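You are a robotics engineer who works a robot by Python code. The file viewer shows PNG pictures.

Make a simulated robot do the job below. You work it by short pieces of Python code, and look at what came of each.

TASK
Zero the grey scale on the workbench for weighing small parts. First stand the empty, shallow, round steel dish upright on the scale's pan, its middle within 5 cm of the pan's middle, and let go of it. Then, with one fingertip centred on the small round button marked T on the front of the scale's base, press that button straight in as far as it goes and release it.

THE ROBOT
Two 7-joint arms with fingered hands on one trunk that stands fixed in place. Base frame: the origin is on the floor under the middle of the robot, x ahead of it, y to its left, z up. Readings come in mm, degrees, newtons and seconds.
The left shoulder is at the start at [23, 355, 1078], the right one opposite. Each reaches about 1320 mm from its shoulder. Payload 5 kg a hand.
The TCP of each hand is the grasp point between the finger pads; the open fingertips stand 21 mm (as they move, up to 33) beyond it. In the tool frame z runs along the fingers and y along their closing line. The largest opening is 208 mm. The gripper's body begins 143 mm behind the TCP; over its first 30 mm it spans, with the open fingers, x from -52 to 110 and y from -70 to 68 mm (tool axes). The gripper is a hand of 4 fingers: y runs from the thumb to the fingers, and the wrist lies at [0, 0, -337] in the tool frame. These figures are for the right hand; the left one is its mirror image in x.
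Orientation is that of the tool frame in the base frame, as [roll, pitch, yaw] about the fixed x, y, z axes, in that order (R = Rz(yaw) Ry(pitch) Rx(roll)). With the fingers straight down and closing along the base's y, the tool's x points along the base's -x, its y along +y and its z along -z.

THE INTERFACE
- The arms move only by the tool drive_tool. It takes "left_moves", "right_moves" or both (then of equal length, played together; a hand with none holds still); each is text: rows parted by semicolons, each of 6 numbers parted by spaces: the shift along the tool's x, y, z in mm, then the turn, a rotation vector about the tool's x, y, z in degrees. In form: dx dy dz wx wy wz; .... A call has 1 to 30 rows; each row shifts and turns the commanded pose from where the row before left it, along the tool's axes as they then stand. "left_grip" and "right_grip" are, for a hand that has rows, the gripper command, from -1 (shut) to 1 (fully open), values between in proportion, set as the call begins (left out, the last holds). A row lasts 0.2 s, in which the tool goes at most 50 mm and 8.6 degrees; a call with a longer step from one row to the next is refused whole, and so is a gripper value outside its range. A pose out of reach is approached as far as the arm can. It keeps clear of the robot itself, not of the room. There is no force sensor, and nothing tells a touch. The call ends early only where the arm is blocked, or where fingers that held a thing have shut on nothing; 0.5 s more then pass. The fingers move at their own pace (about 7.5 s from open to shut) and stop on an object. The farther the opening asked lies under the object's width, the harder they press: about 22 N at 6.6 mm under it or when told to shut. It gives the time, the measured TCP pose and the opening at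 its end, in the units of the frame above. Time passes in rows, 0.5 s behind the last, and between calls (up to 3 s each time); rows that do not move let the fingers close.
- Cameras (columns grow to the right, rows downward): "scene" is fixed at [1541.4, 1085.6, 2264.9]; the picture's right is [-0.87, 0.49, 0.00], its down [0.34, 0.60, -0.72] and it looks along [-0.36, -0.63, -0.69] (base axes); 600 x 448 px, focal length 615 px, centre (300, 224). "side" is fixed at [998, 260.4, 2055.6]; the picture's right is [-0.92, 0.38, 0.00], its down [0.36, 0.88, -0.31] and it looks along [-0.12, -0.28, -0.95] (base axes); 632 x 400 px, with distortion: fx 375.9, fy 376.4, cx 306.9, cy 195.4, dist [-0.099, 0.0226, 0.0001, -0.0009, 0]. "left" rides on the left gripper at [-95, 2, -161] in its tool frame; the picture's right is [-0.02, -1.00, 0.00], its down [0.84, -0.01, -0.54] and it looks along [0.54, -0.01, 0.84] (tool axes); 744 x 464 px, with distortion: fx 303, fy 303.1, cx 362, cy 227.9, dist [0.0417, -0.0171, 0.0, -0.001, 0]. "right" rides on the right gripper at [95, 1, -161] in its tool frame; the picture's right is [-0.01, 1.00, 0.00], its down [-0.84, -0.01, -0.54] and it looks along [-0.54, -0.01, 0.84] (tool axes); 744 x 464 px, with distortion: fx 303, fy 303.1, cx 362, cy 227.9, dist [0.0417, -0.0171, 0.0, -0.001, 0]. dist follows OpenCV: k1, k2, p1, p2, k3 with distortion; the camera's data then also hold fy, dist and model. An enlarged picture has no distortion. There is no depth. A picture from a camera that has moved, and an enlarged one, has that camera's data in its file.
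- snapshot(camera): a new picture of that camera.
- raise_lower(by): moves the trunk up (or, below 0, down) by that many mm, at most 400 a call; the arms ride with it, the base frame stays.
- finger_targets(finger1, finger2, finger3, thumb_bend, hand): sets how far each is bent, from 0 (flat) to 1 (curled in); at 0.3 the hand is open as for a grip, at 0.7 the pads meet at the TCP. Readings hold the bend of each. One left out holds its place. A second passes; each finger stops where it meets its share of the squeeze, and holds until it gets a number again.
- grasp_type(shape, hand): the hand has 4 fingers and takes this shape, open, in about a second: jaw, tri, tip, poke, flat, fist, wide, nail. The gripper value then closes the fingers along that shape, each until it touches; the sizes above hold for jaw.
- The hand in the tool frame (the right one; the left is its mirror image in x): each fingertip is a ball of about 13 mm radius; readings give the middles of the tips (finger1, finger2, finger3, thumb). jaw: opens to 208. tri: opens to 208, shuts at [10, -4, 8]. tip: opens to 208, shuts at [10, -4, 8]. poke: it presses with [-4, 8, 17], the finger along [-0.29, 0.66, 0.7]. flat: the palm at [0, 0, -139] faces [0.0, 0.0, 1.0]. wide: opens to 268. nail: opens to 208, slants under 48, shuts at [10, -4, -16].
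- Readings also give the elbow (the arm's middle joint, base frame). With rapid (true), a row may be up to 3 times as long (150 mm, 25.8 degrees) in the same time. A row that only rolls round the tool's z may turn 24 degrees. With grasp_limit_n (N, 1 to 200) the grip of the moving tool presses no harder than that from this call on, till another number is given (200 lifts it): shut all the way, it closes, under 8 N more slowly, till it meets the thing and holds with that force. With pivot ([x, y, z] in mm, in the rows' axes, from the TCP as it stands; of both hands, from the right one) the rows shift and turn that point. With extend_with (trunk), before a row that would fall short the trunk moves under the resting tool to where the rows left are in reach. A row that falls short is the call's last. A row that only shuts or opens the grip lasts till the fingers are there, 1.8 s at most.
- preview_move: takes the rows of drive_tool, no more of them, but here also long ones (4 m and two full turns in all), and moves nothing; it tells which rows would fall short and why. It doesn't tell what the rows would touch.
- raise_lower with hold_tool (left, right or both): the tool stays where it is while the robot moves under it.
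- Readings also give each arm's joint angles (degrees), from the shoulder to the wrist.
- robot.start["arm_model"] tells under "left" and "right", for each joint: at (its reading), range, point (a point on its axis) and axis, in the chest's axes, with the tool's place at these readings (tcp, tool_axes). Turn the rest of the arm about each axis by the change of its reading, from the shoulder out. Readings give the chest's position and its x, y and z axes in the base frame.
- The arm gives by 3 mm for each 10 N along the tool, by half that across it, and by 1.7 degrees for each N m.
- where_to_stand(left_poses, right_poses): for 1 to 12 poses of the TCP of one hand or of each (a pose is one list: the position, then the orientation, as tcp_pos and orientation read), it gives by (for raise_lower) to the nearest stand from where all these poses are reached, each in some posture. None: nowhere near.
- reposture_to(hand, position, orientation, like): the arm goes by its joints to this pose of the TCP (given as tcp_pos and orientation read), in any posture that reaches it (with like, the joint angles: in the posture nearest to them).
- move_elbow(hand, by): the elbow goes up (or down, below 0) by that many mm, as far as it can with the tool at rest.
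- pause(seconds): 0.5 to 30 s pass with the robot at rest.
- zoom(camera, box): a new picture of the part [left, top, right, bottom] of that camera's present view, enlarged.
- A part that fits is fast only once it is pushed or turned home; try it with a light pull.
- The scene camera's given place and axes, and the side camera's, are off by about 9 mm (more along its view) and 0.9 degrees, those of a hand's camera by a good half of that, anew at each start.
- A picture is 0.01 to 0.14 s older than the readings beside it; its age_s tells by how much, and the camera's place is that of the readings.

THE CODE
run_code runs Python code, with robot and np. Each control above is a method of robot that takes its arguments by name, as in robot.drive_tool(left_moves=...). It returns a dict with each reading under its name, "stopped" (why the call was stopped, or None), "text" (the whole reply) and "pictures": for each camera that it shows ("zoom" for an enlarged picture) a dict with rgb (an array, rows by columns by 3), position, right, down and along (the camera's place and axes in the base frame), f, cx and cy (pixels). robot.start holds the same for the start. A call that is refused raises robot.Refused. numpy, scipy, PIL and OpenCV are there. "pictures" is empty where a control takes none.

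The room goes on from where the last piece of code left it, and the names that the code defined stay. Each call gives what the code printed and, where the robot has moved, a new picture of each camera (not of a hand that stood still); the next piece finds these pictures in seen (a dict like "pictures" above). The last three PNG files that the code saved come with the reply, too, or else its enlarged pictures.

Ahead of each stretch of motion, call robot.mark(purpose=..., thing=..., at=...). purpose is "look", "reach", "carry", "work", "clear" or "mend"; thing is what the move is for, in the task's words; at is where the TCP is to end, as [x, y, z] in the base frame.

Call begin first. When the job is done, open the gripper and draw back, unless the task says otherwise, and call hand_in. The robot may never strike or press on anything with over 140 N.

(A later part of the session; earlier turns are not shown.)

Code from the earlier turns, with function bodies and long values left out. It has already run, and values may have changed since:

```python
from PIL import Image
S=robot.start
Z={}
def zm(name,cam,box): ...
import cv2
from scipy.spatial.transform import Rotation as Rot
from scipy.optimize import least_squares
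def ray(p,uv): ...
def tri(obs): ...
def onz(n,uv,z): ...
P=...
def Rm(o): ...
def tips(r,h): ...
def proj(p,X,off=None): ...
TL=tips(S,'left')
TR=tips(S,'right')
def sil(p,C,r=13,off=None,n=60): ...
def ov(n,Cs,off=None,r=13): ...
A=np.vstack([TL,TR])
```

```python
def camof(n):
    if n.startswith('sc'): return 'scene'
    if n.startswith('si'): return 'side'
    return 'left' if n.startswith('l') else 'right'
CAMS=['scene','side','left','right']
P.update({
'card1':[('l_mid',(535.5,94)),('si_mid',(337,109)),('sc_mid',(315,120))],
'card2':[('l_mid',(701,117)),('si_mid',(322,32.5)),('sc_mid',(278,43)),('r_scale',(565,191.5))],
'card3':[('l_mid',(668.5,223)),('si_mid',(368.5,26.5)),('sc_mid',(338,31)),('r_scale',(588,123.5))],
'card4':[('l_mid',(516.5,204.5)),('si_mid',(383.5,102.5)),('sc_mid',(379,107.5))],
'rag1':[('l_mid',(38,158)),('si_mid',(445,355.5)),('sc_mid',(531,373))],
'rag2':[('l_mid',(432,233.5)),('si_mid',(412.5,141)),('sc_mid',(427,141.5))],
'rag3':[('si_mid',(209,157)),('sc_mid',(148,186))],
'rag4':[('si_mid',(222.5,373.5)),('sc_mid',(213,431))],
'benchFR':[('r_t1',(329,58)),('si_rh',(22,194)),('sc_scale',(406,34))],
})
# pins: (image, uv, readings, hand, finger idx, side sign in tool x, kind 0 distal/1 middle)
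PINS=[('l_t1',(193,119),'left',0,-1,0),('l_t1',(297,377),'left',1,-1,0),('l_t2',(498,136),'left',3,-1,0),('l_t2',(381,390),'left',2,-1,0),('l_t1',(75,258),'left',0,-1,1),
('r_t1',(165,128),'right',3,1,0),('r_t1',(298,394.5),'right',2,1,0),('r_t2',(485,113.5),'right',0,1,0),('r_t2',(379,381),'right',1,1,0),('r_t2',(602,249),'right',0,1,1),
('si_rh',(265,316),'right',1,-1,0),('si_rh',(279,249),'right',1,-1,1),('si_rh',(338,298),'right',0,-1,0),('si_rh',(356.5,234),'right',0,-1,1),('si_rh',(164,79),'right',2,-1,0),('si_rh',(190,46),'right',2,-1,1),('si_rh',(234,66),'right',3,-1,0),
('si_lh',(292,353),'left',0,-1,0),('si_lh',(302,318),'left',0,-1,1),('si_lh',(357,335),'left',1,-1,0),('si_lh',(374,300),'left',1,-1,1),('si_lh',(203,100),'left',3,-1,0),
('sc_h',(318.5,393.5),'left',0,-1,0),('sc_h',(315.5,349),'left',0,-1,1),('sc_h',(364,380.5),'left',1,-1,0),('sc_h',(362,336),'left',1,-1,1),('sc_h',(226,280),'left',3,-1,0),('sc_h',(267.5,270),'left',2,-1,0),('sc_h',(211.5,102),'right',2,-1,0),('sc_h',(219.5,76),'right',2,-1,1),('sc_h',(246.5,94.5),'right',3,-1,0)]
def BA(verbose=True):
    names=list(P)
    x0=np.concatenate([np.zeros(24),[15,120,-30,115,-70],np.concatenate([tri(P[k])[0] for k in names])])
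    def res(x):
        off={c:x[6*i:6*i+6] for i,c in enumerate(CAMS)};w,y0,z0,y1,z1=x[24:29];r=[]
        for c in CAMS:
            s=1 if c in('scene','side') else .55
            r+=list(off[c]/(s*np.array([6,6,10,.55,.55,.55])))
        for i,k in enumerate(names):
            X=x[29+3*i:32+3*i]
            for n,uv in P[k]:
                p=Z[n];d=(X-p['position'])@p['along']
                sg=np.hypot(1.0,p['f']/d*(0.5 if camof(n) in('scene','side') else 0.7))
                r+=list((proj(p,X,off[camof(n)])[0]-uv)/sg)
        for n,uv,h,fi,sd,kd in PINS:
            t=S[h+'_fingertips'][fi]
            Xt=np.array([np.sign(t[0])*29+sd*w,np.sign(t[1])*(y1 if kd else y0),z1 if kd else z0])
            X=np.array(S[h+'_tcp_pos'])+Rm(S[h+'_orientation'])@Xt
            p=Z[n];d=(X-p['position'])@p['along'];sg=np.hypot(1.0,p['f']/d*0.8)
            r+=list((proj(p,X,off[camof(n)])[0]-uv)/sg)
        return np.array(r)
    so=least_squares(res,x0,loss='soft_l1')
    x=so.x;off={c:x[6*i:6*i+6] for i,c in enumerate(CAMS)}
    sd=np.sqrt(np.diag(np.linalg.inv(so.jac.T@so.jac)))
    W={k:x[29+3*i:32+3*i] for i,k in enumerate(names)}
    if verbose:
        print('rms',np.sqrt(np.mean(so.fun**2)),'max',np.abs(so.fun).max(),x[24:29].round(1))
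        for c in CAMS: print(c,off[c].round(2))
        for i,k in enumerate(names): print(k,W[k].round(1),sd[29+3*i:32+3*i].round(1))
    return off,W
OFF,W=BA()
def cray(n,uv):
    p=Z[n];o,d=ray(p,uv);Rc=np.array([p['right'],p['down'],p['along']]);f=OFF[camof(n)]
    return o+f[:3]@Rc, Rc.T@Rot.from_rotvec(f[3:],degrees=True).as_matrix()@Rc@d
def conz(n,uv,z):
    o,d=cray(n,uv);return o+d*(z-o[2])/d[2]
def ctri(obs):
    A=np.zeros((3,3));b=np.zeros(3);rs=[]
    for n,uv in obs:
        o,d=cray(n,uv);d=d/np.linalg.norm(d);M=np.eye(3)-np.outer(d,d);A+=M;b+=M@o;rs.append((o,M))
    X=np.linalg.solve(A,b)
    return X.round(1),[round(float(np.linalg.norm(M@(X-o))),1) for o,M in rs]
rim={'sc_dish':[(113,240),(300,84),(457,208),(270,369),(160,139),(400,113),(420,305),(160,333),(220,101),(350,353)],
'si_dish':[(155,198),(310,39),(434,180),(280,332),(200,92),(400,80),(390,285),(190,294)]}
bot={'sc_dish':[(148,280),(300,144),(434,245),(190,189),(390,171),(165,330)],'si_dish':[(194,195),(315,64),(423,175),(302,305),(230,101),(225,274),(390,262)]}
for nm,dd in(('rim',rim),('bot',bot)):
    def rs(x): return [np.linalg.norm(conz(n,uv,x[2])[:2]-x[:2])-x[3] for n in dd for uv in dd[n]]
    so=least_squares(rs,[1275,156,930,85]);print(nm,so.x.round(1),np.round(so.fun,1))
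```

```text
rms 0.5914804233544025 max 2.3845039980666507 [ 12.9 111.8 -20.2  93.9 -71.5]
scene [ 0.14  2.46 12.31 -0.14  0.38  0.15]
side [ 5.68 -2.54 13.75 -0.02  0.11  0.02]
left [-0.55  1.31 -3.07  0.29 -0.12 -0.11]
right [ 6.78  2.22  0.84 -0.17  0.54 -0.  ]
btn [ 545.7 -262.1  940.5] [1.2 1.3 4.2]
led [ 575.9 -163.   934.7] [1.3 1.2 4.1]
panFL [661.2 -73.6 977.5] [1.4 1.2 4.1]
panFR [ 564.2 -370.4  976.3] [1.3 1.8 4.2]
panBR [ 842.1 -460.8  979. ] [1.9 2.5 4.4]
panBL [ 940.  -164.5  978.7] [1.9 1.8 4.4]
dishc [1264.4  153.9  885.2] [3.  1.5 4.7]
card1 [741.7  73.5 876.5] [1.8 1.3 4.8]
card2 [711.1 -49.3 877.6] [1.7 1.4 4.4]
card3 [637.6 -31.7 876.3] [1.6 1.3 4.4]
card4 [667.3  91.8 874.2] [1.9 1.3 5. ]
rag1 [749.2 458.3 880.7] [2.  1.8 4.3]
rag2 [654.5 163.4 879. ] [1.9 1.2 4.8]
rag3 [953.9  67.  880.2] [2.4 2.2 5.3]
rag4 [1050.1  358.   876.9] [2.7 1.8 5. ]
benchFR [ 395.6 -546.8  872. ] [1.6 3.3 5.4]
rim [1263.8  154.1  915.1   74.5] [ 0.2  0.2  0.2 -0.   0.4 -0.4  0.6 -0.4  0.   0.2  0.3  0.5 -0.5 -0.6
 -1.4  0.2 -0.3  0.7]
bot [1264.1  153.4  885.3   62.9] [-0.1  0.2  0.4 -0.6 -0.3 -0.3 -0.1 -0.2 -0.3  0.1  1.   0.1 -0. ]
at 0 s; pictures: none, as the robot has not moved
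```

```python
print('spray nozzle',ctri([('si_wall',(344,155)),('sc_wall',(276,210))]))
print('spray back',ctri([('si_wall',(401,143)),('sc_wall',(329,194))]))
print('spray base',conz('sc_wall',(322,303),879), conz('si_wall',(420,163),900))
print('shelf front corner',ctri([('si_wall',(327,123)),('sc_wall',(286,100))]))
print('shelf back corner',ctri([('si_wall',(255,127)),('sc_wall',(215,108))]))
print('pegboard corner',ctri([('si_wall',(279,264)),('sc_wall',(232,255))]))
print('hook tip',ctri([('si_wall',(229,188)),('sc_wall',(262,22))]),ctri([('si_wall',(231,165)),('sc_wall',(261,10))]))
print('bench back',conz('si_dish',(160,5),878),conz('si_dish',(152,390),878),conz('sc_dish',(76,5),878),conz('sc_dish',(105,440),878))
print('display top',ctri([('side0',(241,41)),('sc_up',(357,163))]),ctri([('side0',(240,97)),('sc_up',(375,229))]))
print('dial',ctri([('right0',(219,330)),('sc_up',(463,231))]))
PAN=np.mean([W[k] for k in('panFL','panFR','panBL','panBR')],0);print(PAN)
D=np.array([1264,154,879.])
def frame(az,tilt,flip=False,roll=0):
    # tool z: tilt deg from straight down toward azimuth az
    a=np.radians(az);t=np.radians(tilt)
    h=np.array([np.cos(a),np.sin(a),0]);z=h*np.sin(t)-np.array([0,0,1.])*np.cos(t)
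    y=np.array([-np.sin(a),np.cos(a),0]);
    if flip:y=-y
    x=np.cross(y,z);return np.stack([x,y,z],1)@Rot.from_euler('z',roll,degrees=True).as_matrix()
def eul(R): return Rot.from_matrix(R).as_euler('xyz',degrees=True)
for tilt in(0,15,25,35,45,55):
    for back in(0,68):
        p=D+[0,0,25]-back*np.array([.98,-.17,0])
        r=robot.where_to_stand(left_poses=[list(map(float,p))+list(map(float,eul(frame(-12,tilt))))])
        print(tilt,back,r['text'])
```

```text
spray nozzle (array([1222.2,   -4.1, 1091.1]), [0.8, 0.8])
spray back (array([1131.5,    7.3, 1086.4]), [7.3, 7.3])
spray base [1181.08497534   30.59583612  879.        ] [1128.77207501   19.04956598  900.        ]
shelf front corner (array([ 1.1824e+03, -9.0000e-01,  1.2943e+03]), [0.2, 0.2])
shelf back corner (array([1274.7,  -32.1, 1296.4]), [0.6, 0.6])
pegboard corner (array([1331.5,  140.2, 1194.4]), [0.8, 0.8])
hook tip (array([1230.9,   98.7, 1509.7]), [0.1, 0.1]) (array([1223.5,   78.4, 1511.4]), [0.0, 0.0])
bench back [1314.71854611   29.37098939  878.        ] [1376.02279752  221.91186389  878.        ] [1291.66091522  -33.67169872  878.        ] [1368.99324968  192.56622002  878.        ]
display top (array([ 895.1, -397. , 1294.8]), [0.5, 0.5]) (array([ 945.8, -246.2, 1288.1]), [3.8, 3.8])
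dial (array([ 665.4, -500.5, 1044. ]), [2.6, 2.6])
[ 751.85534075 -267.31195461  977.88138011]
0 0 by: None
0 68 by: None
15 0 by: None
15 68 by: None
25 0 by: None
25 68 by: None
35 0 by: None
35 68 by: None
45 0 by: None
45 68 by: None
55 0 by: None
55 68 by: 0.0
at 0 s; pictures: scene, side
```

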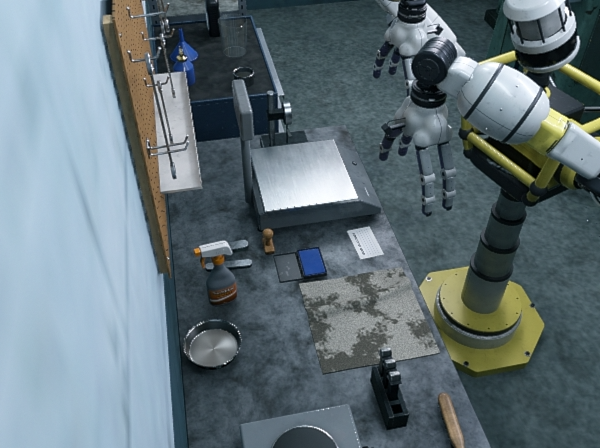

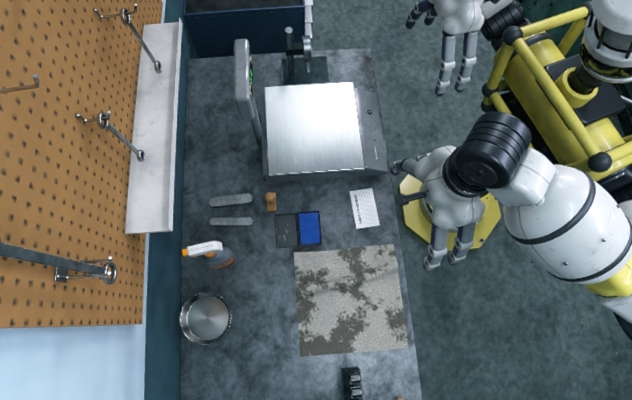

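```python
def gpose(C,az,tilt,hc=20,zt=17,s=0):
    R=frame(az,tilt);h=np.array([np.cos(np.radians(az)),np.sin(np.radians(az)),0])
    return np.array(C,float)+[0,0,hc]+s*h-R@np.array([29,0,zt]),R
for az in(-12,-18,-24,-30):
    o=[]
    for tilt in(60,64,68,72,76,80):
        p,R=gpose(D,az,tilt)
        r=robot.where_to_stand(left_poses=[list(map(float,p))+list(map(float,eul(R)))])
        w=p-337*R[:,2]
        o.append((tilt,r['text'],round(np.linalg.norm(w-[23,355,1078]))))
    print(az,o)
zm('sc_bot','scene',[170,230,280,320])
zm('si_bot','side',[165,225,265,295])
zm('sc_left','scene',[220,320,480,448]);
```

```text
-12 [(60, 'by: None', 966), (64, 'by: None', 952), (68, 'by: -200.0', 941), (72, 'by: 0.0', 931), (76, 'by: -100.0', 924), (80, 'by: -300.0', 918)]
-18 [(60, 'by: None', 970), (64, 'by: None', 956), (68, 'by: None', 945), (72, 'by: -100.0', 936), (76, 'by: -100.0', 928), (80, 'by: -300.0', 923)]
-24 [(60, 'by: None', 978), (64, 'by: None', 965), (68, 'by: None', 954), (72, 'by: -200.0', 945), (76, 'by: -200.0', 938), (80, 'by: -300.0', 933)]
-30 [(60, 'by: None', 990), (64, 'by: None', 978), (68, 'by: None', 967), (72, 'by: None', 959), (76, 'by: -300.0', 952), (80, 'by: -300.0', 948)]
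sc_bot (448, 600, 3) {'position': array([1541.4, 1085.6, 2264.9]), 'right': array([-0.8699,  0.4932,  0.    ]), 'down': array([ 0.3424,  0.6038, -0.7199]), 'along': array([-0.3551, -0.6262, -0.6941]), 'f': 3063.5, 'cx': 673.3, 'cy': -29.9, 'age_s': 0.026}
si_bot (396, 632, 3) {'position': array([ 998. ,  260.4, 2055.6]), 'right': array([-0.9247,  0.3808,  0.    ]), 'down': array([ 0.3624,  0.8801, -0.3067]), 'along': array([-0.1168, -0.2836, -0.9518]), 'f': 2070.7, 'cx': 830.0, 'cy': -163.4, 'age_s': 0.05}
sc_left (448, 600, 3) {'position': array([1541.4, 1085.6, 2264.9]), 'right': array([-0.8699,  0.4932,  0.    ]), 'down': array([ 0.3424,  0.6038, -0.7199]), 'along': array([-0.3551, -0.6262, -0.6941]), 'f': 1420.2, 'cx': 184.6, 'cy': -68.9, 'age_s': 0.026}
at 0 s; pictures: scene, side, sc_bot.png, si_bot.png, sc_left.png
```

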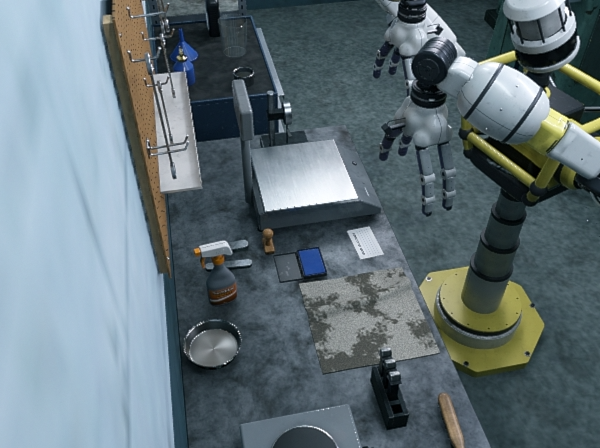

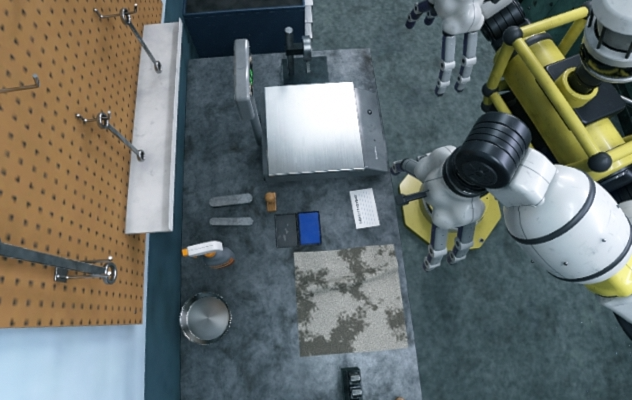

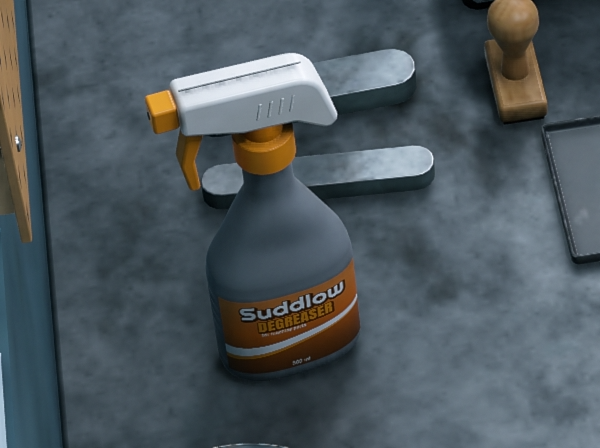

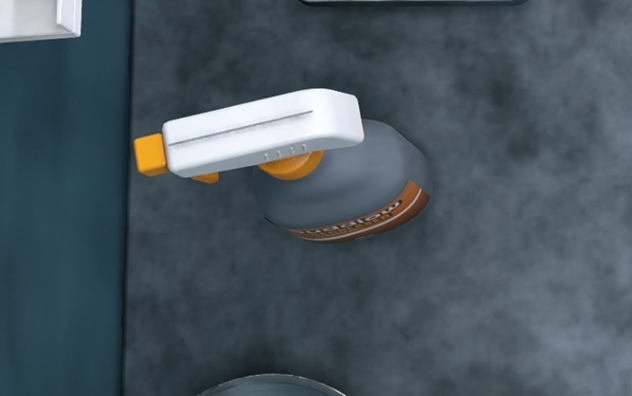

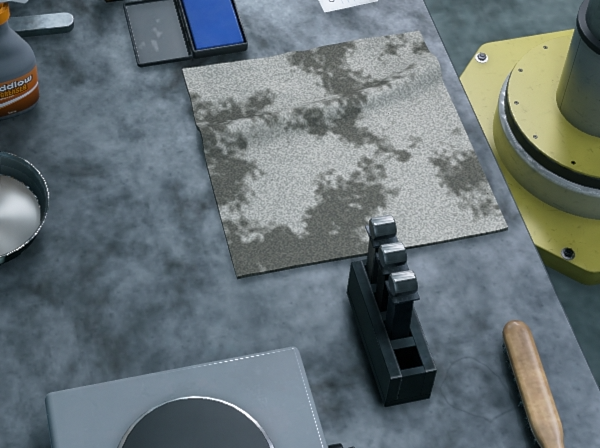

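```python
AM=S['arm_model']
def fk(h,q,chest=None,axes=None):
    m=AM[h];chest=np.array(S['chest position'] if chest is None else chest);Cx=np.array(S['chest axes'] if axes is None else axes).T
    R=np.eye(3);t=np.zeros(3);pts=[]
    for i in range(7):
        p=np.array(m['point'][i]);a=np.array(m['axis'][i]);a=a/np.linalg.norm(a)
        pts.append(R@p+t)
        Ri=Rot.from_rotvec(a*np.radians(q[i]-m['at'][i])).as_matrix()
        t=R@(p-Ri@p)+t;R=R@Ri
    return chest+Cx@(R@np.array(m['tcp'])+t),Cx@R@np.array(m['tool_axes']).T,chest+np.array(pts)@Cx.T
q=np.array(AM['left']['at'])
for e in(2,10,20,30,40):
    qq=q.copy();qq[3]=e;pts=fk('left',qq)[2];print(e,np.linalg.norm(pts[5]-pts[1]))
print('bottle base front',[conz('sc_bot',uv,878).round() for uv in[(222,366),(260,377),(300,374),(335,359),(358,337)]])
print('bottle side',[conz('si_bot',uv,890).round() for uv in[(430,195),(400,225),(340,243)]])
print('cap',ctri([('sc_bot',(264,143)),('si_bot',(287,147))]))
print('holder',ctri([('sc_left',(383,224)),('side0',(354,378))]),conz('sc_left',(388,405),878),conz('sc_left',(430,398),878),conz('sc_left',(347,292),878))
print('other scale',conz('sc_left',(298,347),930),conz('sc_left',(46,392),930))
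print('stamp',ctri([('sc_mid',(63,50)),('si_mid',(160,45))]))
def pose(r,h): return np.array(r[h+'_tcp_pos'],float),Rm(r[h+'_orientation'])
def rows(p0,R0,path):
    out=[];p,R=p0,R0
    for p1,R1 in path:
        d=R.T@(p1-p);w=Rot.from_matrix(R.T@R1).as_rotvec(degrees=True)
        out.append(' '.join('%.2f'%v for v in(*d,*w)));p,R=p1,R1
    return '; '.join(out)
from scipy.spatial.transform import Slerp
def bez(pts,t):
    pts=[np.array(p,float) for p in pts]
    while len(pts)>1: pts=[a*(1-t)+b*t for a,b in zip(pts[:-1],pts[1:])]
    return pts[0]
def curve(pts,R0,R1,n,rot=(0,1),ease=(.2,.25)):
    ts=np.linspace(0,1,400);B=np.array([bez(pts,t) for t in ts]);L=np.r_[0,np.cumsum(np.linalg.norm(np.diff(B,axis=0),axis=1))]
    u=(np.arange(n)+.5)/n;v=np.minimum(1,np.minimum(.2+u/max(ease[0],1e-6)*.8,.2+(1-u)/max(ease[1],1e-6)*.8));s=np.cumsum(v)/v.sum()
    sl=Slerp([0,1],Rot.from_matrix([R0,R1]))
    return [(bez(pts,np.interp(si*L[-1],L,ts)),sl(np.clip((si-rot[0])/(rot[1]-rot[0]),0,1)).as_matrix()) for si in s]
p0,R0=pose(S,'left')
for az,tilt in((-12,70),(-15,70),(-15,72),(-18,72),(-18,74),(-20,74)):
    pg,Rg=gpose(D,az,tilt)
    pre=pg-110*Rg[:,2]+[0,0,25]
    path=curve([p0,p0+[200,60,-20],pre-120*Rg[:,2]+[0,0,40],pre],R0,Rg,20,rot=(0,.85))+[(pg,Rg)]
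    r=robot.preview_move(left_moves=rows(p0,R0,path));print(az,tilt,pg.round(),r['text'])
```

```text
2 981.1992477970866
10 982.8044808446094
20 978.0900690304555
30 965.9442980451879
40 946.4600893515685
bottle base front [array([1210.,    3.,  878.]), array([1195.,   21.,  878.]), array([1174.,   31.,  878.]), array([1152.,   31.,  878.]), array([1134.,   23.,  878.])]
bottle side [array([1131.,   22.,  890.]), array([1152.,   32.,  890.]), array([1186.,   28.,  890.])]
cap (array([1168.7,    5.5, 1044.6]), [0.0, 0.0])
holder (array([ 935.2,  448.6, 1010.3]), [2.0, 2.0]) [994.89033928 566.64477595 878.        ] [952.39050645 582.05450758 878.        ] [955.70840199 435.3944427  878.        ]
other scale [1058.23383976  487.84729023  930.        ] [1305.03478363  403.73817897  930.        ]
stamp (array([ 960.9, -111.5,  935.6]), [0.1, 0.1])
-12 70 [1258.  155.  932.] every row is in reach
left fingertips at the last pose, as now bent (base frame): [[1300.0, 266.0, 956.0], [1281.0, 270.0, 901.0], [1232.0, 41.0, 901.0], [1251.0, 37.0, 956.0]]
-15 70 [1258.  156.  932.] every row is in reach
left fingertips at the last pose, as now bent (base frame): [[1306.0, 264.0, 956.0], [1287.0, 269.0, 902.0], [1226.0, 43.0, 902.0], [1246.0, 38.0, 956.0]]
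-15 72 [1257.  156.  932.] every row is in reach
left fingertips at the last pose, as now bent (base frame): [[1304.0, 264.0, 956.0], [1287.0, 269.0, 901.0], [1226.0, 43.0, 901.0], [1244.0, 38.0, 957.0]]
-18 72 [1257.  156.  932.] every row is in reach
left fingertips at the last pose, as now bent (base frame): [[1310.0, 263.0, 957.0], [1293.0, 268.0, 901.0], [1220.0, 46.0, 901.0], [1237.0, 40.0, 956.0]]
-18 74 [1256.  157.  932.] every row is in reach
left fingertips at the last pose, as now bent (base frame): [[1308.0, 263.0, 956.0], [1293.0, 268.0, 901.0], [1221.0, 46.0, 901.0], [1236.0, 41.0, 957.0]]
-20 74 [1256.  157.  932.] every row is in reach
left fingertips at the last pose, as now bent (base frame): [[1311.0, 261.0, 957.0], [1296.0, 266.0, 901.0], [1216.0, 46.0, 901.0], [1231.0, 41.0, 957.0]]
at 0 s; pictures: scene, side
```

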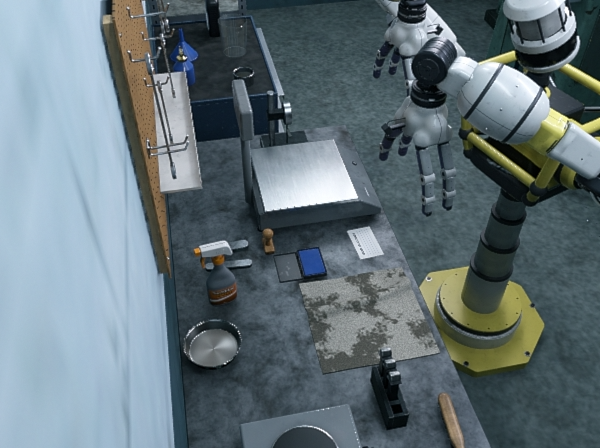

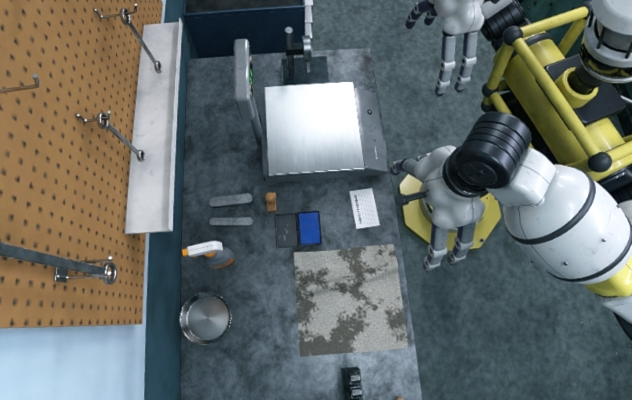

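```python
AZ,TILT=-18,71
pg,Rg=gpose(D,AZ,TILT)
pre=pg-100*Rg[:,2]+[0,0,22]
path=curve([p0,p0+[190,55,-40],pre-110*Rg[:,2]+[0,0,35],pre],R0,Rg,20,rot=(0,.92))
pp,Rp=gpose(PAN,-52,TILT)
full=path[3::4]+[(pg,Rg),(pg+[-5,2,40],Rg),(np.array([1050,190,1070.]),frame(-25,TILT)),(np.array([850,0,1080.]),frame(-40,TILT)),(pp+[0,0,40],Rp),(pp,Rp),(pp-150*Rp[:,2]+[0,0,60],Rp)]
r=robot.preview_move(left_moves=rows(p0,R0,full));print(r['text'])
print(rows(p0,R0,path))
if r['text'].startswith('every row'):
    robot.mark(purpose='reach',thing='steel dish',at=[float(v) for v in pg])
    r1=robot.drive_tool(left_moves=rows(p0,R0,path),left_grip=0.69);print(r1['text'],pre)
```

```text
every row is in reach
left fingertips at the last pose, as now bent (base frame): [[764.0, -92.0, 1164.0], [752.0, -77.0, 1109.0], [568.0, -221.0, 1109.0], [580.0, -236.0, 1164.0]]
-9.40 4.20 2.16 0.12 -1.41 0.17; -15.56 6.83 4.29 0.20 -2.35 0.28; -21.45 9.26 7.49 0.28 -3.29 0.39; -26.79 11.42 12.11 0.36 -4.22 0.51; -28.34 12.16 16.65 0.40 -4.69 0.56; -26.43 11.67 19.85 0.40 -4.69 0.56; -24.21 11.23 22.73 0.40 -4.69 0.56; -21.72 10.81 25.29 0.40 -4.69 0.56; -19.02 10.40 27.54 0.40 -4.69 0.56; -16.14 9.98 29.47 0.40 -4.69 0.56; -13.11 9.52 31.08 0.40 -4.69 0.56; -9.95 9.00 32.38 0.40 -4.69 0.56; -6.71 8.41 33.36 0.40 -4.69 0.56; -3.41 7.69 34.03 0.40 -4.69 0.56; -0.07 6.80 34.38 0.40 -4.69 0.56; 3.00 5.26 31.67 0.37 -4.32 0.52; 4.78 3.39 25.98 0.31 -3.57 0.43; 5.25 1.88 20.28 0.00 -0.04 0.00; 3.96 0.76 14.88 0.00 0.00 0.00; 2.56 0.15 9.47 0.00 0.00 0.00
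time: 4.7
left_tcp_pos: [1169.7, 186.2, 985.1]
left_orientation: [-179.6, 70.9, 162.5]
left_gripper_width: 170.4
left_shape: jaw
left_bend: [0.36, 0.36, 0.36, 0.38]
left_fingertips: [[-28.8, 99.5, 7.4], [29.4, 101.3, 7.4], [28.2, -101.0, 7.8], [-29.0, -101.1, 8.3]]
left_joint angles: [98.3, 28.0, -101.8, 69.9, -137.0, 26.2, -28.8]
left_elbow: [486.6, 563.0, 1133.8]
right_tcp_pos: [399.0, -244.1, 1204.3]
right_orientation: [180.0, 0.0, 171.7]
right_gripper_width: 208.1
right_shape: jaw
right_bend: [0.3, 0.3, 0.3, 0.3]
right_fingertips: [[29.4, 116.0, 8.9], [-29.1, 115.8, 8.7], [-28.7, -116.2, 9.3], [29.0, -118.0, 8.3]]
right_joint angles: [146.0, 42.5, -95.4, 112.7, -39.4, 103.2, 172.5]
right_elbow: [252.2, -672.7, 1405.1]
left joints allow a turn about the tool's z of: [200.0, -270.0]
trunk travel left (down, up): [-456.0, 165.0]
chest position: [3.6, 0.2, 1078.2]
chest axes: [[0.9999, 0.0, -0.0111], [0.0, 1.0, 0.0001], [0.0111, -0.0001, 0.9999]] [1167.76811022  185.26763639  986.51151276]
at 5 s; pictures: scene, left, side
```

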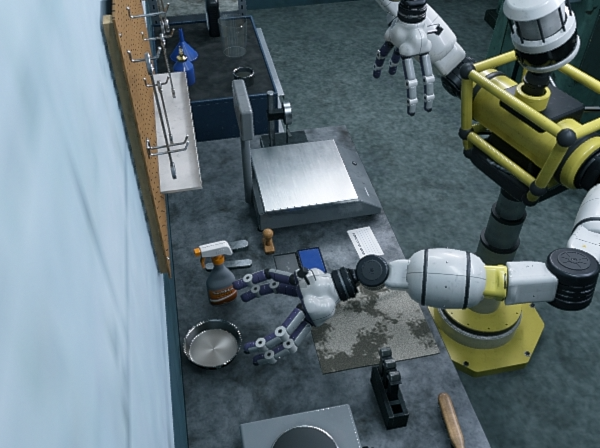

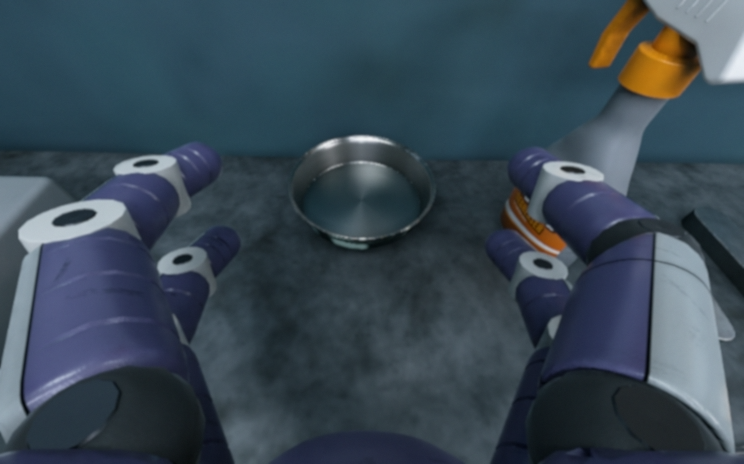

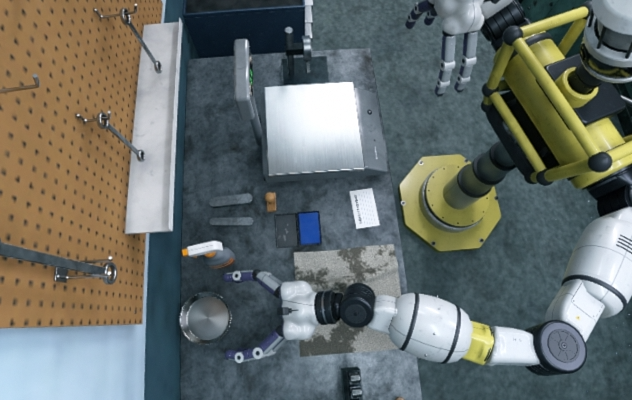

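```python
zm('l_dish','left',[262,120,462,265])
zm('si_h1','side',[165,255,345,370])
zm('sc_h1','scene',[170,255,340,380]);
```

```text
l_dish (462, 744, 3) {'position': array([1054.4,  225.1, 1125.7]), 'right': array([-0.3044, -0.9523,  0.0176]), 'down': array([-0.7507,  0.2285, -0.6199]), 'along': array([ 0.5864, -0.202 , -0.7845]), 'f': 969.2, 'cx': 371.7, 'cy': 343.1, 'age_s': 0.042}
si_h1 (396, 632, 3) {'position': array([ 998. ,  260.4, 2055.6]), 'right': array([-0.9247,  0.3808,  0.    ]), 'down': array([ 0.3624,  0.8801, -0.3067]), 'along': array([-0.1168, -0.2836, -0.9518]), 'f': 1232.7, 'cx': 492.5, 'cy': -196.1, 'age_s': 0.03}
sc_h1 (448, 600, 3) {'position': array([1541.4, 1085.6, 2264.9]), 'right': array([-0.8699,  0.4932,  0.    ]), 'down': array([ 0.3424,  0.6038, -0.7199]), 'along': array([-0.3551, -0.6262, -0.6941]), 'f': 2172.1, 'cx': 458.8, 'cy': -106.0, 'age_s': 0.039}
at 5 s; pictures: l_dish.png, si_h1.png, sc_h1.png
```

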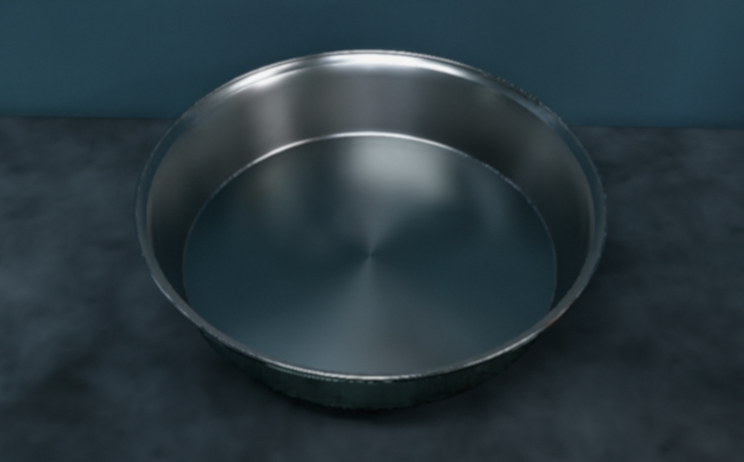

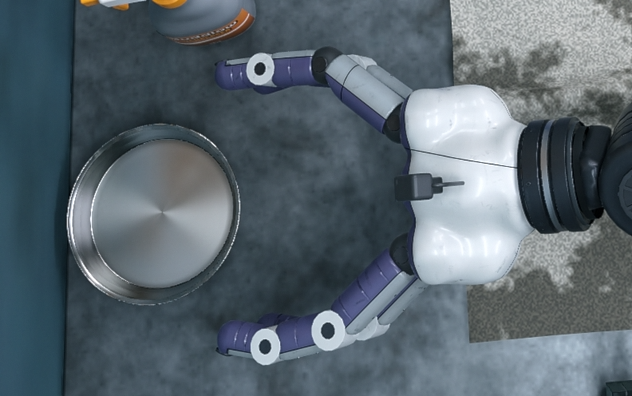

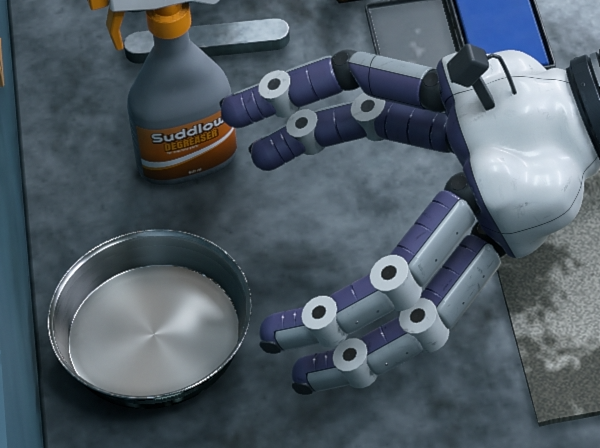

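```python
Z['left1']=r1['pictures']['left']
P['dishc'].append(('l_dish',(369.5,258)))
rim['l_dish']=[(135,210),(370,49),(607,218),(360,381),(200,98),(550,107),(180,311),(560,315),(270,366),(470,366)]
bot['l_dish']=[(183,265),(370,133),(557,268),(250,164),(490,167)]
# pins on the new pose: free y,z per pin, x fixed by hand geometry
PINS2=[(r1,'left',0,-1,[('si_h1',(265,347)),('sc_h1',(319,312)),('left1',(146,163.5))]),
(r1,'left',0,-1,[('si_h1',(329,331)),('sc_h1',(389,273)),('left1',(75,218))]),
(r1,'left',3,-1,[('si_h1',(260,68.5)),('sc_h1',(274.5,84.5)),('left1',(573,170.5))]),
(r1,'left',1,-1,[('sc_h1',(349,354.5)),('left1',(182.5,259))]),
(r1,'left',2,-1,[('sc_h1',(301.5,123)),('left1',(543.5,263.5))])]
def BA(verbose=True):
    names=list(P);N=len(names)
    x2=[]
    for r_,h,fi,sd,ob in PINS2:
        p_,R_=pose(r_,h);x2+=list(R_.T@(tri(ob)[0]-p_))
    x0=np.concatenate([np.zeros(24),[13,112,-20,94,-71],np.concatenate([tri(P[k])[0] for k in names]),x2])
    def res(x):
        off={c:x[6*i:6*i+6] for i,c in enumerate(CAMS)};w,y0,z0,y1,z1=x[24:29];r=[]
        def ob_(n,X,uv,s):
            p=Z[n];d=(X-p['position'])@p['along']
            r.extend((proj(p,X,off[camof(n)])[0]-uv)/np.hypot(0.5 if 'dist' in p else 1.0,p['f']/d*s))
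        for c in CAMS:
            s=1 if c in('scene','side') else .55
            r+=list(off[c]/(s*np.array([6,6,12,.55,.55,.55])))
        Wd={k:x[29+3*i:32+3*i] for i,k in enumerate(names)}
        for k in names:
            for n,uv in P[k]: ob_(n,Wd[k],uv,0.4 if camof(n) in('scene','side') else 0.7)
        for grp,s in((['card1','card2','card3','card4','benchFR'],.7),(['panFL','panFR','panBL','panBR'],.5),(['rag1','rag2','rag3','rag4'],1.)):
            zz=np.array([Wd[k][2] for k in grp]);r+=list((zz-zz.mean())/s)
        for n,uv,h,fi,sd,kd in PINS:
            t=S[h+'_fingertips'][fi]
            Xt=np.array([np.sign(t[0])*29+sd*w,np.sign(t[1])*(y1 if kd else y0),z1 if kd else z0])
            ob_(n,np.array(S[h+'_tcp_pos'])+Rm(S[h+'_orientation'])@Xt,uv,.8)
        for j,(r_,h,fi,sd,ob) in enumerate(PINS2):
            Xt=x[29+3*N+3*j:32+3*N+3*j];p_,R_=pose(r_,h)
            r.append((Xt[0]-(np.sign(r_[h+'_fingertips'][fi][0])*29+sd*w))/1.0)
            for n,uv in ob: ob_(n,p_+R_@Xt,uv,.5)
        return np.array(r)
    so=least_squares(res,x0,loss='soft_l1')
    x=so.x;off={c:x[6*i:6*i+6] for i,c in enumerate(CAMS)}
    sd=np.sqrt(np.diag(np.linalg.inv(so.jac.T@so.jac)))
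    W={k:x[29+3*i:32+3*i] for i,k in enumerate(names)}
    if verbose:
        print('rms',np.sqrt(np.mean(so.fun**2)),'max',np.abs(so.fun).max(),x[24:29].round(1),x[29+3*N:].reshape(-1,3).round(1))
        for c in CAMS: print(c,off[c].round(2))
        for i,k in enumerate(names): print(k,W[k].round(1),sd[29+3*i:32+3*i].round(1))
    return off,W
OFF,W=BA()
for nm,dd in(('rim',rim),('bot',bot)):
    def rs(x): return [np.linalg.norm(conz(n,uv,x[2])[:2]-x[:2])-x[3] for n in dd for uv in dd[n]]
    so=least_squares(rs,[1275,156,930,85]);print(nm,so.x.round(1),np.round(so.fun,1))
for z in(874,877,880,883): print(z,[np.linalg.norm(conz(n,uv,z)[:2]-so.x[:2]).round(1) for n,uv in(('l_dish',(365,409)),('sc_dish',(280,384)))])
```

```text
Traceback (most recent call last):
  File "code16", line 2, in <module>
    Z['left1']=r1['pictures']['left']
               ~~~~~~~~~~~~~~^^^^^^^^
KeyError: 'left'
at 5 s; pictures: none, as the robot has not moved
```

```python
Z['left1']=seen['left'] if 'left' in seen else robot.snapshot(camera='left')['pictures']['left']
print(Z['left1']['position'])
P['dishc'].append(('l_dish',(369.5,258)))
rim['l_dish']=[(135,210),(370,49),(607,218),(360,381),(200,98),(550,107),(180,311),(560,315),(270,366),(470,366)]
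bot['l_dish']=[(183,265),(370,133),(557,268),(250,164),(490,167)]
PINS2=[(r1,'left',0,-1,[('si_h1',(265,347)),('sc_h1',(319,312)),('left1',(146,163.5))]),
(r1,'left',0,-1,[('si_h1',(329,331)),('sc_h1',(389,273)),('left1',(75,218))]),
(r1,'left',3,-1,[('si_h1',(260,68.5)),('sc_h1',(274.5,84.5)),('left1',(573,170.5))]),
(r1,'left',1,-1,[('sc_h1',(349,354.5)),('left1',(182.5,259))]),
(r1,'left',2,-1,[('sc_h1',(301.5,123)),('left1',(543.5,263.5))])]
def BA(verbose=True):
    names=list(P);N=len(names)
    x2=[]
    for r_,h,fi,sd,ob in PINS2:
        p_,R_=pose(r_,h);x2+=list(R_.T@(tri(ob)[0]-p_))
    x0=np.concatenate([np.zeros(24),[13,112,-20,94,-71],np.concatenate([tri(P[k])[0] for k in names]),x2])
    def res(x):
        off={c:x[6*i:6*i+6] for i,c in enumerate(CAMS)};w,y0,z0,y1,z1=x[24:29];r=[]
        def ob_(n,X,uv,s):
            p=Z[n];d=(X-p['position'])@p['along']
            r.extend((proj(p,X,off[camof(n)])[0]-uv)/np.hypot(0.5 if 'dist' in p else 1.0,p['f']/d*s))
        for c in CAMS:
            s=1 if c in('scene','side') else .55
            r+=list(off[c]/(s*np.array([6,6,12,.55,.55,.55])))
        Wd={k:x[29+3*i:32+3*i] for i,k in enumerate(names)}
        for k in names:
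            for n,uv in P[k]: ob_(n,Wd[k],uv,0.4 if camof(n) in('scene','side') else 0.7)
        for grp,s in((['card1','card2','card3','card4','benchFR'],.7),(['panFL','panFR','panBL','panBR'],.5),(['rag1','rag2','rag3','rag4'],1.)):
            zz=np.array([Wd[k][2] for k in grp]);r+=list((zz-zz.mean())/s)
        for n,uv,h,fi,sd,kd in PINS:
            t=S[h+'_fingertips'][fi]
            Xt=np.array([np.sign(t[0])*29+sd*w,np.sign(t[1])*(y1 if kd else y0),z1 if kd else z0])
            ob_(n,np.array(S[h+'_tcp_pos'])+Rm(S[h+'_orientation'])@Xt,uv,.8)
        for j,(r_,h,fi,sd,ob) in enumerate(PINS2):
            Xt=x[29+3*N+3*j:32+3*N+3*j];p_,R_=pose(r_,h)
            r.append((Xt[0]-(np.sign(r_[h+'_fingertips'][fi][0])*29+sd*w))/1.0)
            for n,uv in ob: ob_(n,p_+R_@Xt,uv,.5)
        return np.array(r)
    so=least_squares(res,x0,loss='soft_l1')
    x=so.x;off={c:x[6*i:6*i+6] for i,c in enumerate(CAMS)}
    sd=np.sqrt(np.diag(np.linalg.inv(so.jac.T@so.jac)))
    W={k:x[29+3*i:32+3*i] for i,k in enumerate(names)}
    if verbose:
        print('rms',np.sqrt(np.mean(so.fun**2)),'max',np.abs(so.fun).max(),x[24:29].round(1),x[29+3*N:].reshape(-1,3).round(1))
        for c in CAMS: print(c,off[c].round(2))
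        for i,k in enumerate(names): print(k,W[k].round(1),sd[29+3*i:32+3*i].round(1))
    return off,W
OFF,W=BA()
for nm,dd in(('rim',rim),('bot',bot)):
    def rs(x): return [np.linalg.norm(conz(n,uv,x[2])[:2]-x[:2])-x[3] for n in dd for uv in dd[n]]
    so=least_squares(rs,[1275,156,930,85]);print(nm,so.x.round(1),np.round(so.fun,1))
for z in(874,877,880,883): print(z,[np.linalg.norm(conz(n,uv,z)[:2]-so.x[:2]).round(1) for n,uv in(('l_dish',(365,409)),('sc_dish',(280,384)))])
```

```text
[1054.4  225.1 1125.7]
rms 0.6605581079944987 max 2.8049597015869776 [ 12.3 112.5 -25.3  94.6 -76.7] [[ -39.9  104.4  -28.9]
 [ -40.8   95.5  -82.4]
 [ -40.1 -101.7  -29.6]
 [  18.4  104.8  -28.8]
 [  17.  -106.1  -30. ]]
scene [-1.09  1.82  7.77 -0.06  0.44  0.06]
side [ 4.8  -2.51  7.71  0.03  0.18 -0.03]
left [-0.01  3.56 -8.63  0.11 -0.22 -0.17]
right [ 6.75  5.77 -3.6  -0.08  0.6  -0.07]
btn [ 545.5 -261.6  946.2] [1.  1.1 2.2]
led [ 575.6 -162.5  940.4] [1.  1.1 2.2]
panFL [661.  -73.  983.3] [1.1 1.  2. ]
panFR [ 564.2 -369.3  983.2] [1.2 1.3 2. ]
panBR [ 842.2 -460.5  983.5] [1.5 1.9 2. ]
panBL [ 939.8 -163.7  983.4] [1.2 1.4 2. ]
dishc [1264.   155.4  889.5] [1.9 1.  1.7]
card1 [741.1  74.  881.5] [1.3 1.1 2.4]
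card2 [710.6 -49.  881.9] [1.3 1.3 2.4]
card3 [637.  -31.2 881.6] [1.3 1.2 2.4]
card4 [667.2  92.8 881.4] [1.4 1.1 2.5]
rag1 [748.7 459.4 885.6] [1.6 1.3 2.5]
rag2 [654.  164.3 885. ] [1.5 1.1 2.5]
rag3 [953.5  67.9 885.2] [1.6 1.6 2.5]
rag4 [1050.1  360.   884.8] [1.9 1.5 2.6]
benchFR [ 396.2 -544.5  881.1] [1.4 2.2 2.5]
rim [1263.7  155.7  920.2   74.5] [ 0.1  0.3  0.2  0.   0.3 -0.3  0.6 -0.3  0.   0.2  0.3  0.8 -0.6 -0.9
 -1.2  0.3 -0.5  0.5 -0.6  0.4 -0.8  0.5  0.   0.3  0.  -0.7  0.9 -0.1]
bot [1263.9  155.2  890.9   62.9] [-0.2  0.1  0.4 -0.7 -0.4 -0.2 -0.2  0.3 -0.2 -0.3  1.2 -0.3 -0.3  0.7
  0.2 -0.   0.3 -0.4]
874 [np.float64(52.6), np.float64(52.5)]
877 [np.float64(54.7), np.float64(54.4)]
880 [np.float64(56.8), np.float64(56.3)]
883 [np.float64(58.8), np.float64(58.2)]
at 5 s; pictures: none, as the robot has not moved
```

```python
DC=np.array([1263.8,155.5,883.])
pg,Rg=gpose(DC,AZ,TILT,hc=22,zt=9,s=1)
p1,R1=pose(r1,'left')
path=curve([p1,(p1+pg)/2+[3,-1,0],pg],R1,Rg,7,ease=(.25,.5))
robot.mark(purpose='reach',thing='steel dish',at=[float(v) for v in pg])
r2=robot.drive_tool(left_moves=rows(p1,R1,path));print(r2['stopped'],r2['left_tcp_pos'],r2['left_orientation'],pg,tips(r2,'left').round(1))
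if r2['stopped'] is None and np.linalg.norm(np.array(r2['left_tcp_pos'])-pg)<4:
    r3=robot.drive_tool(left_moves='0 0 0 0 0 0',left_grip=0.18,grasp_limit_n=16);print(r3['text'],tips(r3,'left').round(1))
zm('l_g','left',[172,130,572,380])
zm('sc_g','scene',[160,280,290,385])
zm('si_g','side',[155,270,295,360]);
```

```text
None [1265.1, 155.2, 936.6] [-179.9, 71.0, 162.1] [1265.63725982  154.9030381   935.35015208] [[1311.4  244.8  961.4]
 [1293.9  252.3  906.3]
 [1232.2   59.7  907.5]
 [1250.3   53.7  961.4]]
time: 8.4
left_tcp_pos: [1265.4, 156.1, 934.2]
left_orientation: [-180.0, 71.0, 162.1]
left_gripper_width: 125.2
left_shape: jaw
left_bend: [0.47, 0.44, 0.45, 0.47]
left_fingertips: [[-29.0, 72.6, 8.5], [29.9, 80.3, 9.0], [28.9, -78.9, 8.3], [-28.8, -74.5, 8.8]]
left_joint angles: [95.9, 12.0, -111.5, 40.6, -108.4, 12.6, -50.6]
left_elbow: [526.9, 426.8, 1108.9]
right_tcp_pos: [399.0, -244.0, 1204.3]
right_orientation: [180.0, 0.0, 171.7]
right_gripper_width: 208.1
right_shape: jaw
right_bend: [0.3, 0.3, 0.3, 0.3]
right_fingertips: [[29.4, 116.0, 8.9], [-29.1, 115.8, 8.7], [-28.7, -116.2, 9.3], [29.0, -118.0, 8.3]]
right_joint angles: [146.2, 42.4, -95.3, 112.2, -39.2, 103.5, 172.4]
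right_elbow: [249.7, -671.6, 1403.4]
left joints allow a turn about the tool's z of: [210.0, -280.0]
trunk travel left (down, up): [-456.0, 165.0]
chest position: [3.3, -0.5, 1074.4]
chest axes: [[0.9999, 0.0, -0.0119], [0.0, 1.0, 0.0], [0.0119, 0.0, 0.9999]] [[1304.3  219.8  958.9]
 [1288.9  232.9  903. ]
 [1239.7   81.5  904.2]
 [1259.3   79.8  958.6]]
l_g (462, 744, 3) {'position': array([1151.1,  194. , 1075.6]), 'right': array([-0.3051, -0.9522,  0.0154]), 'down': array([-0.7497,  0.2302, -0.6205]), 'along': array([ 0.5873, -0.2008, -0.7841]), 'f': 563.9, 'cx': 353.3, 'cy': 181.3, 'age_s': 0.049}
sc_g (448, 600, 3) {'position': array([1541.4, 1085.6, 2264.9]), 'right': array([-0.8699,  0.4932,  0.    ]), 'down': array([ 0.3424,  0.6038, -0.7199]), 'along': array([-0.3551, -0.6262, -0.6941]), 'f': 2625.9, 'cx': 620.0, 'cy': -238.9, 'age_s': 0.046}
si_g (396, 632, 3) {'position': array([ 998. ,  260.4, 2055.6]), 'right': array([-0.9247,  0.3808,  0.    ]), 'down': array([ 0.3624,  0.8801, -0.3067]), 'along': array([-0.1168, -0.2836, -0.9518]), 'f': 1560.9, 'cx': 666.5, 'cy': -310.5, 'age_s': 0.036}
at 8 s; pictures: scene, left, side, l_g.png, sc_g.png, si_g.png
```

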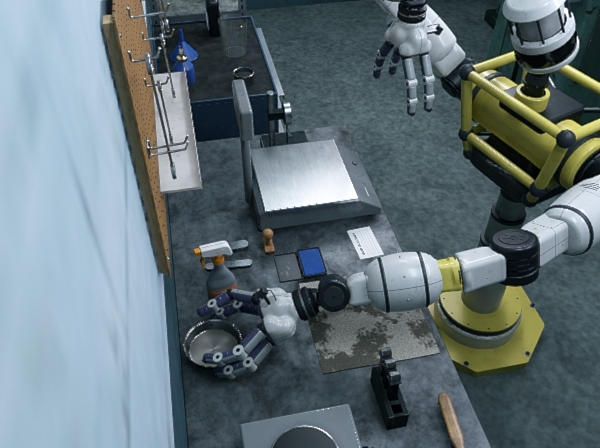

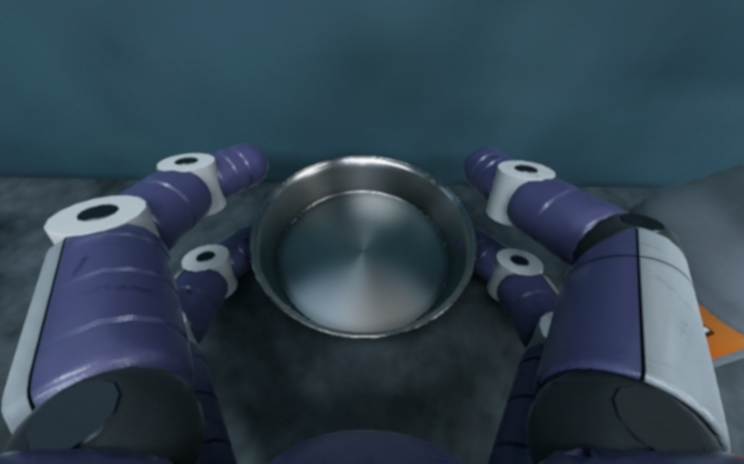

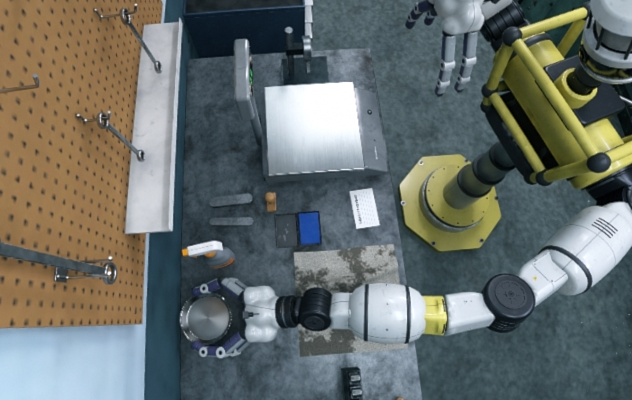

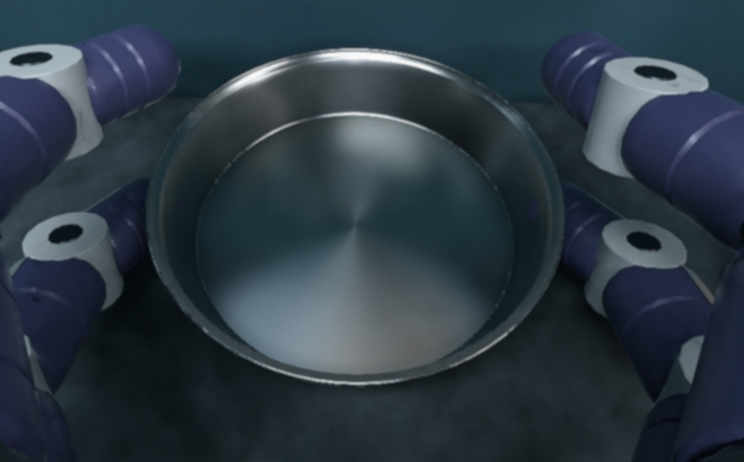

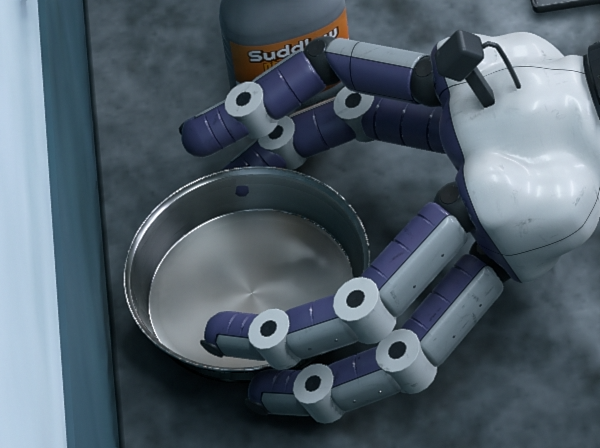

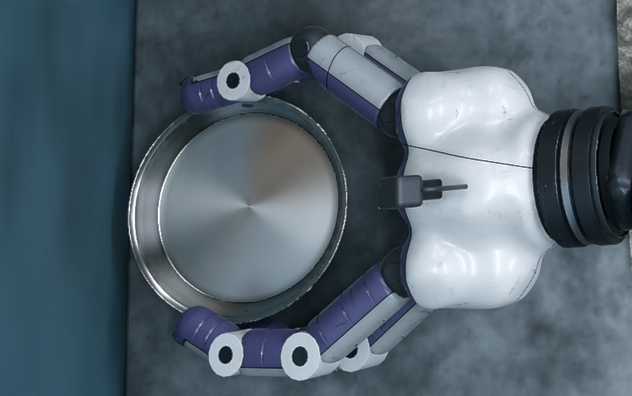

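```python
PAN=np.mean([W[k] for k in('panFL','panFR','panBL','panBR')],0)
p3,R3=pose(r3,'left')
pp,Rp=gpose(PAN,-52,TILT,hc=21,zt=9,s=0);print(PAN,pp)
hd=np.array([np.cos(np.radians(AZ)),np.sin(np.radians(AZ)),0])
robot.mark(purpose='carry',thing='steel dish',at=[float(v) for v in pp])
pl=p3-25*hd+[0,0,45]
r4=robot.drive_tool(left_moves=rows(p3,R3,curve([p3,p3+[0,0,25],pl],R3,R3,5,ease=(.5,.1))));print(r4['text'])
zm('l_g2','left',[172,130,572,380])
zm('sc_g2','scene',[160,270,290,375])
zm('si_g2','side',[155,270,295,360]);
```

```text
[ 751.79845961 -266.62437833  983.35259811] [ 752.37213869 -267.35865407 1034.70275019]
time: 9.9
left_tcp_pos: [1241.3, 162.6, 980.9]
left_orientation: [179.7, 70.9, 161.9]
left_gripper_width: 125.9
left_shape: jaw
left_bend: [0.47, 0.45, 0.45, 0.46]
left_fingertips: [[-29.2, 74.5, 8.5], [29.1, 78.4, 8.3], [28.9, -78.9, 8.3], [-28.8, -74.5, 8.8]]
left_joint angles: [99.6, 16.8, -109.6, 50.1, -118.1, 17.2, -41.5]
left_elbow: [516.1, 468.3, 1138.8]
right_tcp_pos: [399.1, -244.0, 1204.3]
right_orientation: [180.0, 0.0, 171.7]
right_gripper_width: 208.1
right_shape: jaw
right_bend: [0.3, 0.3, 0.3, 0.3]
right_fingertips: [[29.4, 116.0, 8.9], [-29.1, 115.8, 8.7], [-28.7, -116.2, 9.3], [29.0, -118.0, 8.3]]
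right_joint angles: [146.2, 42.4, -95.3, 112.2, -39.2, 103.5, 172.4]
right_elbow: [249.7, -671.6, 1403.4]
left joints allow a turn about the tool's z of: [210.0, -270.0]
trunk travel left (down, up): [-456.0, 165.0]
chest position: [3.5, -0.5, 1074.4]
chest axes: [[0.9999, -0.0001, -0.0121], [0.0001, 1.0, 0.0], [0.0121, 0.0, 0.9999]]
l_g2 (462, 744, 3) {'position': array([1126.6,  202. , 1122.2]), 'right': array([-0.3027, -0.953 ,  0.0127]), 'down': array([-0.7505,  0.2301, -0.6195]), 'along': array([ 0.5874, -0.1971, -0.7849]), 'f': 563.9, 'cx': 353.3, 'cy': 181.3, 'age_s': 0.031}
sc_g2 (448, 600, 3) {'position': array([1541.4, 1085.6, 2264.9]), 'right': array([-0.8699,  0.4932,  0.    ]), 'down': array([ 0.3424,  0.6038, -0.7199]), 'along': array([-0.3551, -0.6262, -0.6941]), 'f': 2625.9, 'cx': 620.0, 'cy': -196.3, 'age_s': 0.021}
si_g2 (396, 632, 3) {'position': array([ 998. ,  260.4, 2055.6]), 'right': array([-0.9247,  0.3808,  0.    ]), 'down': array([ 0.3624,  0.8801, -0.3067]), 'along': array([-0.1168, -0.2836, -0.9518]), 'f': 1560.9, 'cx': 666.5, 'cy': -310.5, 'age_s': 0.045}
at 10 s; pictures: scene, left, side, l_g2.png, sc_g2.png, si_g2.png
```

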